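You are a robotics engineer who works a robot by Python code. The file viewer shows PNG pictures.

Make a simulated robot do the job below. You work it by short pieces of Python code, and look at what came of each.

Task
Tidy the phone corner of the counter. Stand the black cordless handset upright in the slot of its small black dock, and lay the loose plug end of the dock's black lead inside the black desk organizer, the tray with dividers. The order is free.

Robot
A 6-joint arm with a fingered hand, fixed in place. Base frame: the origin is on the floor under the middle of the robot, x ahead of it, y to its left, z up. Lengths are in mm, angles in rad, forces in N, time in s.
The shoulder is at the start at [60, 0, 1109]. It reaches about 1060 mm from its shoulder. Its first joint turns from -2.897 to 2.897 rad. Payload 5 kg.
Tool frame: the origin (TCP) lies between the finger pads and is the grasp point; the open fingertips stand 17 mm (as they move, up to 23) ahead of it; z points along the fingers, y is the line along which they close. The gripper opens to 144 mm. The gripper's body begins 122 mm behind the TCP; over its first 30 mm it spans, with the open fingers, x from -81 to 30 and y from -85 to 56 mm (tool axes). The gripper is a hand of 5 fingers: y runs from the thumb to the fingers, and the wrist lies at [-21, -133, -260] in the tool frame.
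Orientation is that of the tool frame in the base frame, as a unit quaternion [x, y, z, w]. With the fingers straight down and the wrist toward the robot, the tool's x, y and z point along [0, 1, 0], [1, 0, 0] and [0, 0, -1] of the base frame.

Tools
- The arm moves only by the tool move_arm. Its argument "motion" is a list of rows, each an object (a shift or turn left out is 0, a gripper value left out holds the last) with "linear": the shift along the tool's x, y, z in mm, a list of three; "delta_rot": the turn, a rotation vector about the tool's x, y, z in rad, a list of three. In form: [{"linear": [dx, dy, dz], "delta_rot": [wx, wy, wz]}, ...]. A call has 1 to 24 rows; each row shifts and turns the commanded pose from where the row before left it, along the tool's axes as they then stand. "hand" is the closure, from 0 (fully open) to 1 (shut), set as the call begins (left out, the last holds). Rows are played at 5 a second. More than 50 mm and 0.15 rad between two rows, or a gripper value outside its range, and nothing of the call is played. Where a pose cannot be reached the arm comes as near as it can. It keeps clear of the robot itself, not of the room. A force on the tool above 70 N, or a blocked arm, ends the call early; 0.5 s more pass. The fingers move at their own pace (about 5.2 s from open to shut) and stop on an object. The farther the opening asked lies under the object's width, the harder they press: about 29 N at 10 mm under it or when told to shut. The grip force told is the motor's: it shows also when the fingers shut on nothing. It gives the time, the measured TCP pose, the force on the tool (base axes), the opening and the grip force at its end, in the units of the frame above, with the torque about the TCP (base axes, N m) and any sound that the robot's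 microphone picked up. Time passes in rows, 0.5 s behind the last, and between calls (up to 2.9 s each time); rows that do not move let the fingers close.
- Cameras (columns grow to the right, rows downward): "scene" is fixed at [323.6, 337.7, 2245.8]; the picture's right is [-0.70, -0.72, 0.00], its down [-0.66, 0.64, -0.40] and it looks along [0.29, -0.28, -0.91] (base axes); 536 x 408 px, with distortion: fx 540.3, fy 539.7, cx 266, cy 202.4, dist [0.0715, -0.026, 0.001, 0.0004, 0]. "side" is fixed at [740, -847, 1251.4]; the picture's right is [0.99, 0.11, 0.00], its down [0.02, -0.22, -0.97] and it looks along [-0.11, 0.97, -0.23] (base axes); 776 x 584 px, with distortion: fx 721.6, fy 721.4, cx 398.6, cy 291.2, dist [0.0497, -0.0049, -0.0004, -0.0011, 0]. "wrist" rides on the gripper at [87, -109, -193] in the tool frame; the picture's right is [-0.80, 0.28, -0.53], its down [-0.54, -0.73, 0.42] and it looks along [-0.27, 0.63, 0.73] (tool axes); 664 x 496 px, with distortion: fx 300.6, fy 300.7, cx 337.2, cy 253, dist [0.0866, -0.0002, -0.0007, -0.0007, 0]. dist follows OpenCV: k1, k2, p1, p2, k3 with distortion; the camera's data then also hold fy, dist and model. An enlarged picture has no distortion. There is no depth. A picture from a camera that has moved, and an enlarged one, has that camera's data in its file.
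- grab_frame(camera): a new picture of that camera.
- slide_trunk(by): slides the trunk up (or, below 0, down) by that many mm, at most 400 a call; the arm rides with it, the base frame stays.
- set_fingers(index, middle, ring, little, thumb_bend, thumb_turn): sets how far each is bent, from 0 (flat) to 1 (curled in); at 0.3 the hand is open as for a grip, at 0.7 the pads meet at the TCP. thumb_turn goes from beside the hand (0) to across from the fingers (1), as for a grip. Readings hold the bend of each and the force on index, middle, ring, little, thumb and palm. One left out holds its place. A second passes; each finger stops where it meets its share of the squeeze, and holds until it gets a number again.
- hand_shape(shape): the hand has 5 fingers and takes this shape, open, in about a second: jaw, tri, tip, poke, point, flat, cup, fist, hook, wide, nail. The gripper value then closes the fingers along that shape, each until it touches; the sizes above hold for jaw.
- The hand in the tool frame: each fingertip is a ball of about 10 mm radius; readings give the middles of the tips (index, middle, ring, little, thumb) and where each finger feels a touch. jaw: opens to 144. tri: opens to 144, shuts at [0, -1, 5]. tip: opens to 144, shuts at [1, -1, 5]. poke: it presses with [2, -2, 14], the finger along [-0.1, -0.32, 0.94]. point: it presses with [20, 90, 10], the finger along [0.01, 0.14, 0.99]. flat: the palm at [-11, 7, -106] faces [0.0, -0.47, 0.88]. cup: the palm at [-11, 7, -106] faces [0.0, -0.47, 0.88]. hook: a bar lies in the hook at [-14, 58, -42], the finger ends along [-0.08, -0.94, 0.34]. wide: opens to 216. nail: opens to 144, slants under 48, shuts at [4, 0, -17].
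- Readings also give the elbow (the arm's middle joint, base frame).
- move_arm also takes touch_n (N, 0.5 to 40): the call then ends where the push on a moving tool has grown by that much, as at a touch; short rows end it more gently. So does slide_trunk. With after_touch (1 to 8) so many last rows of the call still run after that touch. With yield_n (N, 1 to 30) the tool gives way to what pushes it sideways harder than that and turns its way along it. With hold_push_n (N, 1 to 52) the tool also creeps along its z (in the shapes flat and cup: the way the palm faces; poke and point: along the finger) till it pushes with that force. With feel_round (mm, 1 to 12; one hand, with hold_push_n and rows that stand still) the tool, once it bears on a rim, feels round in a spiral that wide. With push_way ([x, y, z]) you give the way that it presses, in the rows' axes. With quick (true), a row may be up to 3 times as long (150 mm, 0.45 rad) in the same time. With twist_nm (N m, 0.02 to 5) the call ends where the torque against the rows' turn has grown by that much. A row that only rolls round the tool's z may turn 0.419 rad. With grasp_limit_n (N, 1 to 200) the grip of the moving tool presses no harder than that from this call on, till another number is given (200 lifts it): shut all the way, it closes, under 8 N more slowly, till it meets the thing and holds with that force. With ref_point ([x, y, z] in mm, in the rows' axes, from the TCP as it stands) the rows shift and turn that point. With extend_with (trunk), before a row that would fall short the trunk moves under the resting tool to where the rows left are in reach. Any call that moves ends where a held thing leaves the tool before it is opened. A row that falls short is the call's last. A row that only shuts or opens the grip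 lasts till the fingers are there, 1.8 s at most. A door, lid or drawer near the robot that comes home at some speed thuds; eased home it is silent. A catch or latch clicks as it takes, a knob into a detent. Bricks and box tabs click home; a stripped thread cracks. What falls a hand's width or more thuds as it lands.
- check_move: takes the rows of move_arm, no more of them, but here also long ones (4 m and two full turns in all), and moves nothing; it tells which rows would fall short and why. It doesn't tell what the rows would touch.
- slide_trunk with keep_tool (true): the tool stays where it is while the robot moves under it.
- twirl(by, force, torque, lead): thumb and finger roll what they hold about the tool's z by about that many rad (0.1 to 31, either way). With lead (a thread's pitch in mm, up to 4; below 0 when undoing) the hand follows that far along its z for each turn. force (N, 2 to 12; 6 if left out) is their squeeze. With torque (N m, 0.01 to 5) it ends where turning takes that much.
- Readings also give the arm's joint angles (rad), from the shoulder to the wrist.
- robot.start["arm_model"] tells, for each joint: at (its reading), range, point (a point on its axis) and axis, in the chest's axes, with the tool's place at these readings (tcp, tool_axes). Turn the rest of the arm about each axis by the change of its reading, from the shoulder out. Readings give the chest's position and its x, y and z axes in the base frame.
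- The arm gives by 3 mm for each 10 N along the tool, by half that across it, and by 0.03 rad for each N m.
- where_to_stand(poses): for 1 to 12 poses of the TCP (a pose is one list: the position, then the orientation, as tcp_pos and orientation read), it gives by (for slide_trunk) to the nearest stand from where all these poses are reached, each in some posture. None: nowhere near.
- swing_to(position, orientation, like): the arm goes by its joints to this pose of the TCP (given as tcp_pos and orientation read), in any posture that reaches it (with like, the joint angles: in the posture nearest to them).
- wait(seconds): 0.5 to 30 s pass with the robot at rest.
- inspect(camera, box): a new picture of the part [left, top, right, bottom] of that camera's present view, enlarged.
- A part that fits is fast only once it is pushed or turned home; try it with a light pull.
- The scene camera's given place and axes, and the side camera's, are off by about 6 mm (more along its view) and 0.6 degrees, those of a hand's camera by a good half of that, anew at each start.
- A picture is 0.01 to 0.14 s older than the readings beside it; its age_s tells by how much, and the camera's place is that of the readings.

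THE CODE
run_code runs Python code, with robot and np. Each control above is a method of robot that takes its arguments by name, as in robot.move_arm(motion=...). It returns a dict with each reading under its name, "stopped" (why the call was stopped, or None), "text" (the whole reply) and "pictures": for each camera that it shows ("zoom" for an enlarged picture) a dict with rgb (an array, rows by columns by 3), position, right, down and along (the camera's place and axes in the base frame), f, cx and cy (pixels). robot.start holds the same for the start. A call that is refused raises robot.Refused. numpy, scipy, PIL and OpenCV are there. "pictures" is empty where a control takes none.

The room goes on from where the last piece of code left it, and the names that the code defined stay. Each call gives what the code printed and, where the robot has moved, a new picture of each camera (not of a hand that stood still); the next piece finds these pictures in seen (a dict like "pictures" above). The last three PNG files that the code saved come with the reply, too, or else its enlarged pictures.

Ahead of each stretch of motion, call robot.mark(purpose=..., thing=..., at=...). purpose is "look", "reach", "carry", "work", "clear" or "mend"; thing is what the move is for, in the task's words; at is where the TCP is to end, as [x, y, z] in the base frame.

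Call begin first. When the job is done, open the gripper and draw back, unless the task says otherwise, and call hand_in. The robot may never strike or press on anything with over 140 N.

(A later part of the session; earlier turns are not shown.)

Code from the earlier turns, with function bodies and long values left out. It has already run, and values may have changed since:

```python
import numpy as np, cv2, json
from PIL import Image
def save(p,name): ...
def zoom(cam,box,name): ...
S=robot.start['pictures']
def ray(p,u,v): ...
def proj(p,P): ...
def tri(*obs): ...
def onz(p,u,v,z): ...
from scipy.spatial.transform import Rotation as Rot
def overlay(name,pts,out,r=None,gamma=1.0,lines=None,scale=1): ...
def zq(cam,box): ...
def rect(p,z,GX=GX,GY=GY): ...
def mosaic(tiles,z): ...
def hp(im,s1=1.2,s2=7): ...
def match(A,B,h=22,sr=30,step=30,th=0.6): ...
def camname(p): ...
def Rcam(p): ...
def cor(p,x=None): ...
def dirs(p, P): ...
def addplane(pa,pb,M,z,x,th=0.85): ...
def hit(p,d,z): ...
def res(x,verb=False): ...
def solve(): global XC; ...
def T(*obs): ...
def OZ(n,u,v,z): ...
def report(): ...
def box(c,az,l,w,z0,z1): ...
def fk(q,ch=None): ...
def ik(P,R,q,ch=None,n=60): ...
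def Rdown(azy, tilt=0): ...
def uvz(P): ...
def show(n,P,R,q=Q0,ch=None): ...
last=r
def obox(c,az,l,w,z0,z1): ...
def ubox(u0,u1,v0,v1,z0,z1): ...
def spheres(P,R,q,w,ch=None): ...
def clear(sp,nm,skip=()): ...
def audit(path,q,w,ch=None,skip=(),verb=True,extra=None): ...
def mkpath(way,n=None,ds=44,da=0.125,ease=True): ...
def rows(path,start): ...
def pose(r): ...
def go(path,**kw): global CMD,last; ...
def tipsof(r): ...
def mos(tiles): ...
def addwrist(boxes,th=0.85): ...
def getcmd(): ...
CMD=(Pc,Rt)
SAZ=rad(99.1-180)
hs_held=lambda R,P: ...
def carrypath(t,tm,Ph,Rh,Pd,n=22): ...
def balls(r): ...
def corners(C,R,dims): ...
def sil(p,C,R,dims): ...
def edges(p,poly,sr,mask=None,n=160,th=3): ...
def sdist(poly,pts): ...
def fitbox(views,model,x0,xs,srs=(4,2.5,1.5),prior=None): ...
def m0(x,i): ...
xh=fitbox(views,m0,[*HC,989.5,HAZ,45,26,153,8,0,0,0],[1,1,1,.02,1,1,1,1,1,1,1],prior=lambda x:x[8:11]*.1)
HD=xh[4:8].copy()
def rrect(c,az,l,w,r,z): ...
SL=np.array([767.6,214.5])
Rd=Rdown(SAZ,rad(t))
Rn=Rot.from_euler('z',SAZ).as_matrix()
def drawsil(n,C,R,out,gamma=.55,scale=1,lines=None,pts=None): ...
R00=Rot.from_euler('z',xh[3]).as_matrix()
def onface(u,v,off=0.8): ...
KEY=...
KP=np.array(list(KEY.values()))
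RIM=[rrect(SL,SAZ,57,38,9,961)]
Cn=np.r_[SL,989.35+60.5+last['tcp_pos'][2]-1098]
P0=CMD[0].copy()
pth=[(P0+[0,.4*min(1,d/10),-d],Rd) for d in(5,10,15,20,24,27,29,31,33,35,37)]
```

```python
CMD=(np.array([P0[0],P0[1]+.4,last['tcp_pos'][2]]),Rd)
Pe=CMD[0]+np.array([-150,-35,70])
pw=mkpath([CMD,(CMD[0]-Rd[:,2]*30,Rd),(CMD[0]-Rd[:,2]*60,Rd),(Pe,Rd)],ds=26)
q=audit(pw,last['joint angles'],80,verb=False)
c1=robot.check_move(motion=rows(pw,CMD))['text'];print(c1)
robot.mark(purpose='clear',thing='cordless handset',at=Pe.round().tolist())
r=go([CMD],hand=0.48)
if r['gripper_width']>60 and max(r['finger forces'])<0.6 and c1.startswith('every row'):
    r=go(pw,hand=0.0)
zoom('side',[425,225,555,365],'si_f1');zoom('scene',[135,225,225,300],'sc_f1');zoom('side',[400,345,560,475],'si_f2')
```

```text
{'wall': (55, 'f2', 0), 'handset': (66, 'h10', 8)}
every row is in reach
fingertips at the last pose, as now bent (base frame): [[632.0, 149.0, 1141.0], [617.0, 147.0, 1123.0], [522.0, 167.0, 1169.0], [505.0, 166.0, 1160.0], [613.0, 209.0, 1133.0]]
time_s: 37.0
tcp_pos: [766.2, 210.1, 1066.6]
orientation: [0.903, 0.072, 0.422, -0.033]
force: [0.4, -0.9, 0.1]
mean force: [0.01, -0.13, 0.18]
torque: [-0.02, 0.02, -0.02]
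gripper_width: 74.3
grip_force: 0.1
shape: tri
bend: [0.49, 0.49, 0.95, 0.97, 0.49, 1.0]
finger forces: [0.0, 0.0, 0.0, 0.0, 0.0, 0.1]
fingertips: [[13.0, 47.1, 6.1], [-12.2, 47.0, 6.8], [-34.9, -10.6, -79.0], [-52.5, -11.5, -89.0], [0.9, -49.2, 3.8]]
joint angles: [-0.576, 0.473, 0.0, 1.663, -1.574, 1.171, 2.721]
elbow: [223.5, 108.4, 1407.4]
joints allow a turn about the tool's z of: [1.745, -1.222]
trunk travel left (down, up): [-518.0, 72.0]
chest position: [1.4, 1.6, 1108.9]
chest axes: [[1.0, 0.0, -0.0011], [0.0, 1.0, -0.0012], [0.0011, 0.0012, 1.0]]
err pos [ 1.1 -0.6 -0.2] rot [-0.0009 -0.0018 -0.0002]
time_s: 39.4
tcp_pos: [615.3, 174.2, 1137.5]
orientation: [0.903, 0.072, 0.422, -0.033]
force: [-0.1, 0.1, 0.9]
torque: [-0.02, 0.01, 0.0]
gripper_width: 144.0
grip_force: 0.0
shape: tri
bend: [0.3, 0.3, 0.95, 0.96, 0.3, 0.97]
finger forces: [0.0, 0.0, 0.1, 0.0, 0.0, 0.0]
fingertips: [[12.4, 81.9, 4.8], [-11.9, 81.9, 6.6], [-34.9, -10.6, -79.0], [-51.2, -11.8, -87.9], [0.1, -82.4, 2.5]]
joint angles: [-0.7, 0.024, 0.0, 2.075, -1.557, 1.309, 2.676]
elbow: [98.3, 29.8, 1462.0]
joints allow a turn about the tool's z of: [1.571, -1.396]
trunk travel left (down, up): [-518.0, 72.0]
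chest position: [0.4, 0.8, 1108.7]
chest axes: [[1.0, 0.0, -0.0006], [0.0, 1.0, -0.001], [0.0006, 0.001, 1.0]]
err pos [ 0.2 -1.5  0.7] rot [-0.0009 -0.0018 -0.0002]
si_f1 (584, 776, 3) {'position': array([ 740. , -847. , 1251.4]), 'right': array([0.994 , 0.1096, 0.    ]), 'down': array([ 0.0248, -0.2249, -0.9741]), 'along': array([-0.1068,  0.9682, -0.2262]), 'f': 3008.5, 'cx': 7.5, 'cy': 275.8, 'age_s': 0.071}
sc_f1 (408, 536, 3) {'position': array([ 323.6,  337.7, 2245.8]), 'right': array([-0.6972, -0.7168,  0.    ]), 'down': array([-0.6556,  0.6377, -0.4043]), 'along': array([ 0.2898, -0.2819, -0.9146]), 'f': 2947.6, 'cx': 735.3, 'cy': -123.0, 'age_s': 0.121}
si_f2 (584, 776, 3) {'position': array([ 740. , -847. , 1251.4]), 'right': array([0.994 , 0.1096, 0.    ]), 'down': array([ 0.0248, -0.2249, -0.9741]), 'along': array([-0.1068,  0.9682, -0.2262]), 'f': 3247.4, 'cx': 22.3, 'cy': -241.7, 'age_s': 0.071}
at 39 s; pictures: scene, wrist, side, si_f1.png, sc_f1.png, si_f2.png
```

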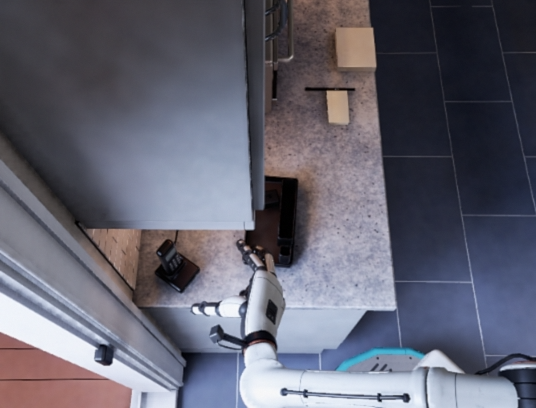

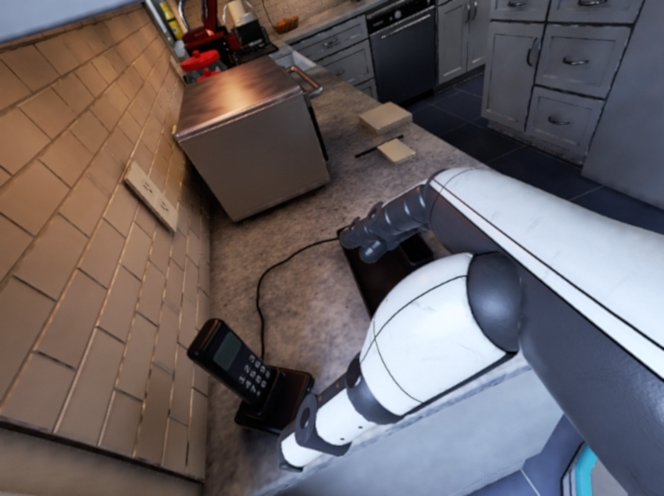

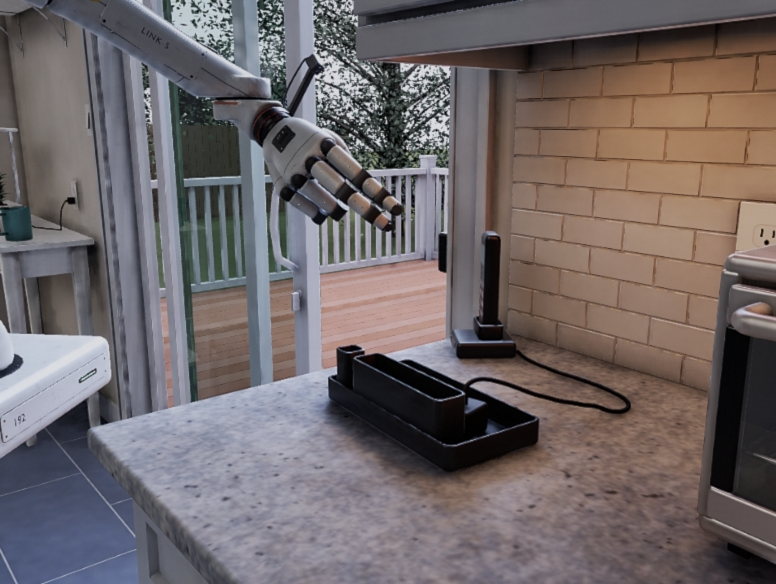

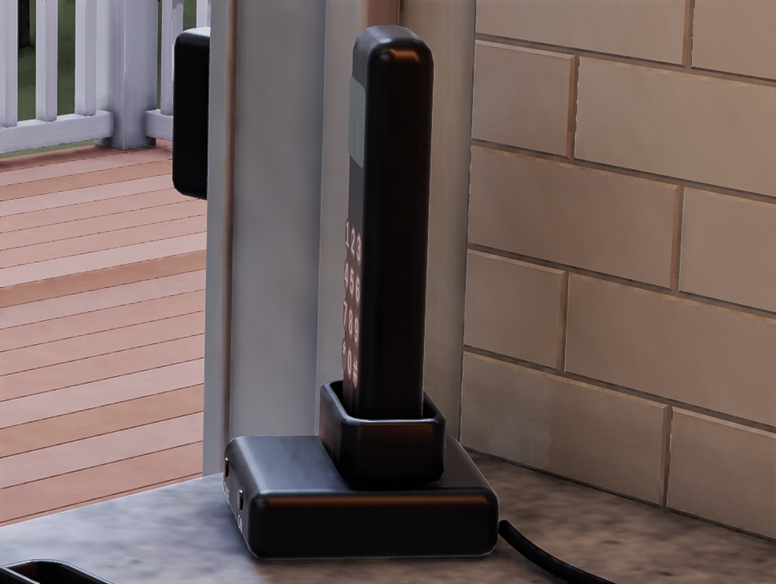

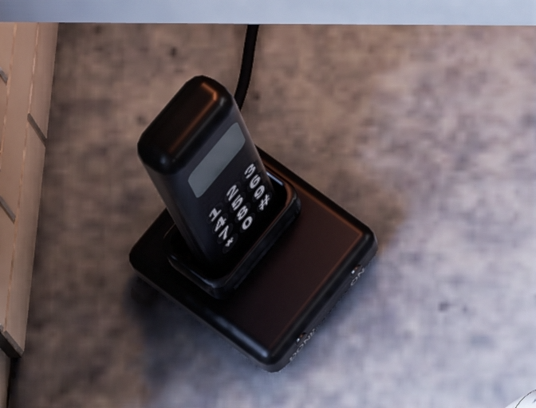

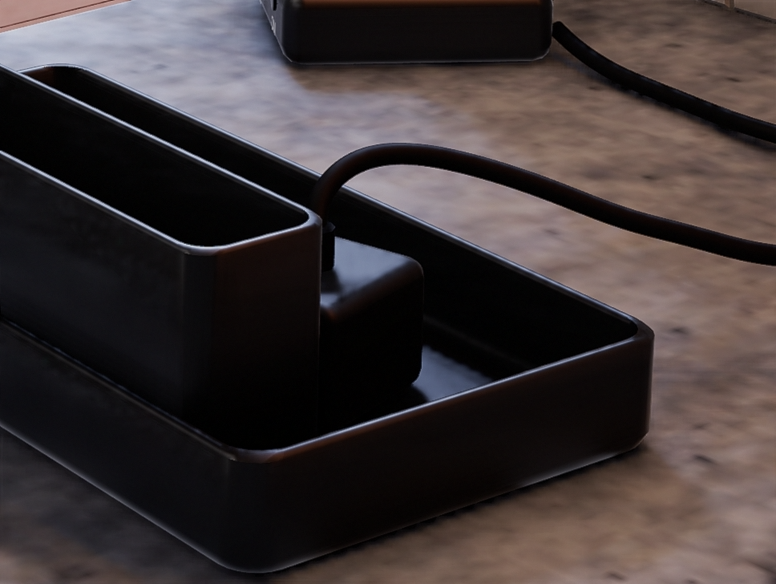

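```python
Cn=np.r_[SL+[.8,0],989.35+29]
drawsil('si_f1',Cn,Rn,'a.png',lines=RIM);drawsil('sc_f1',Cn,Rn,'b.png',scale=1.5)
now=robot.grab_frame(camera='scene')['pictures']['scene']['rgb']
Image.fromarray(cv2.resize((np.asarray(now)*.5+np.asarray(S['scene']['rgb'])*.5).astype(np.uint8),None,fx=2,fy=2,interpolation=cv2.INTER_CUBIC)).save('c.png')
```

```text
at 39 s; pictures: a.png, b.png, c.png
```

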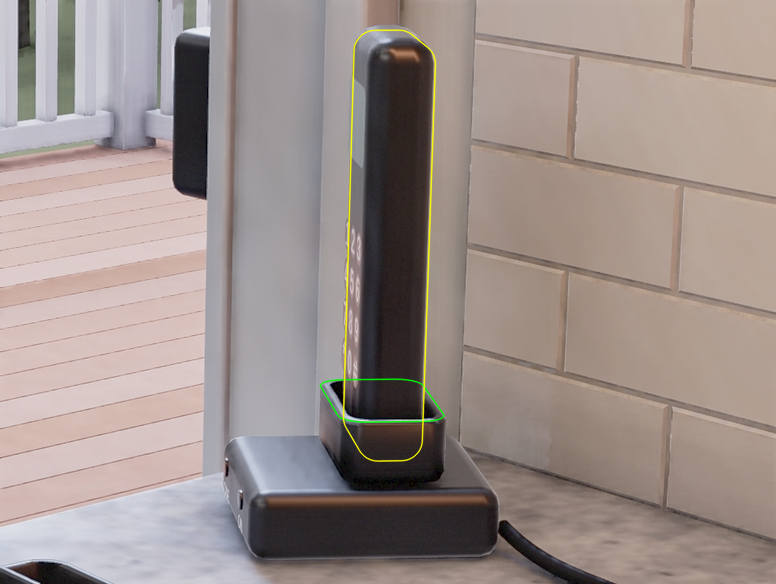

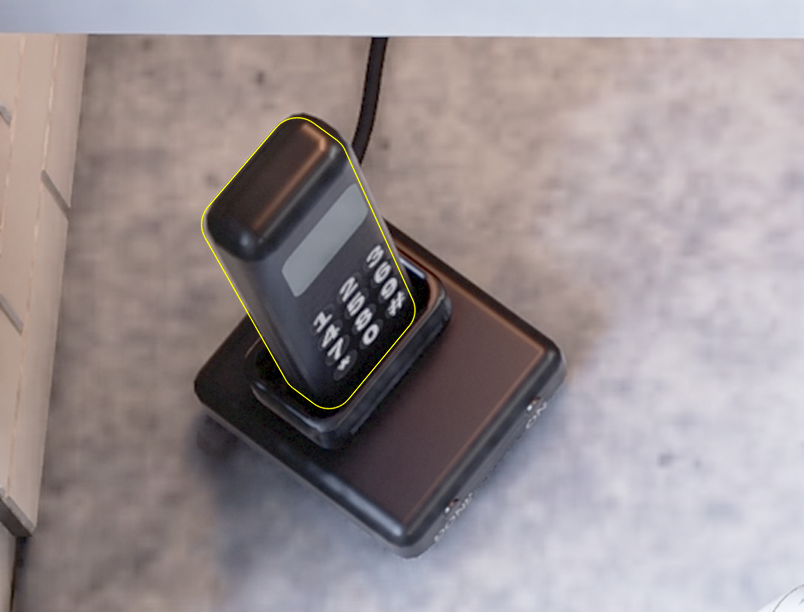

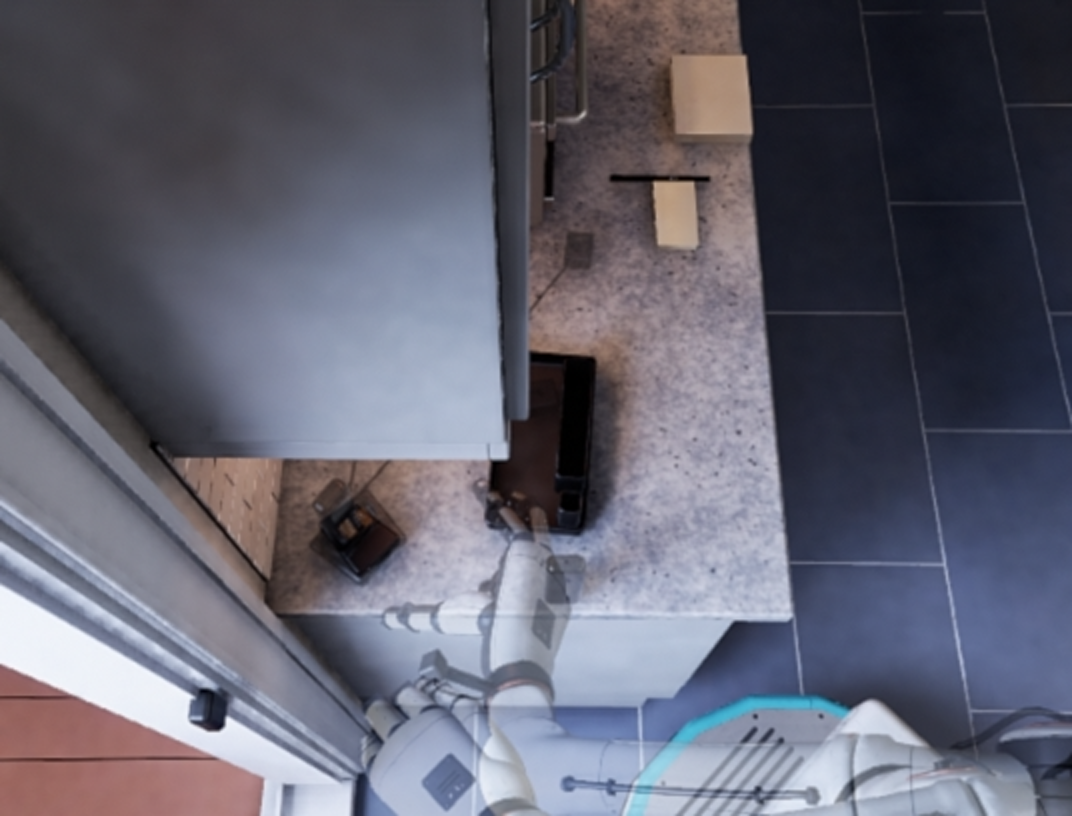

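Request:
hand_in()

```text
Handed in.
```

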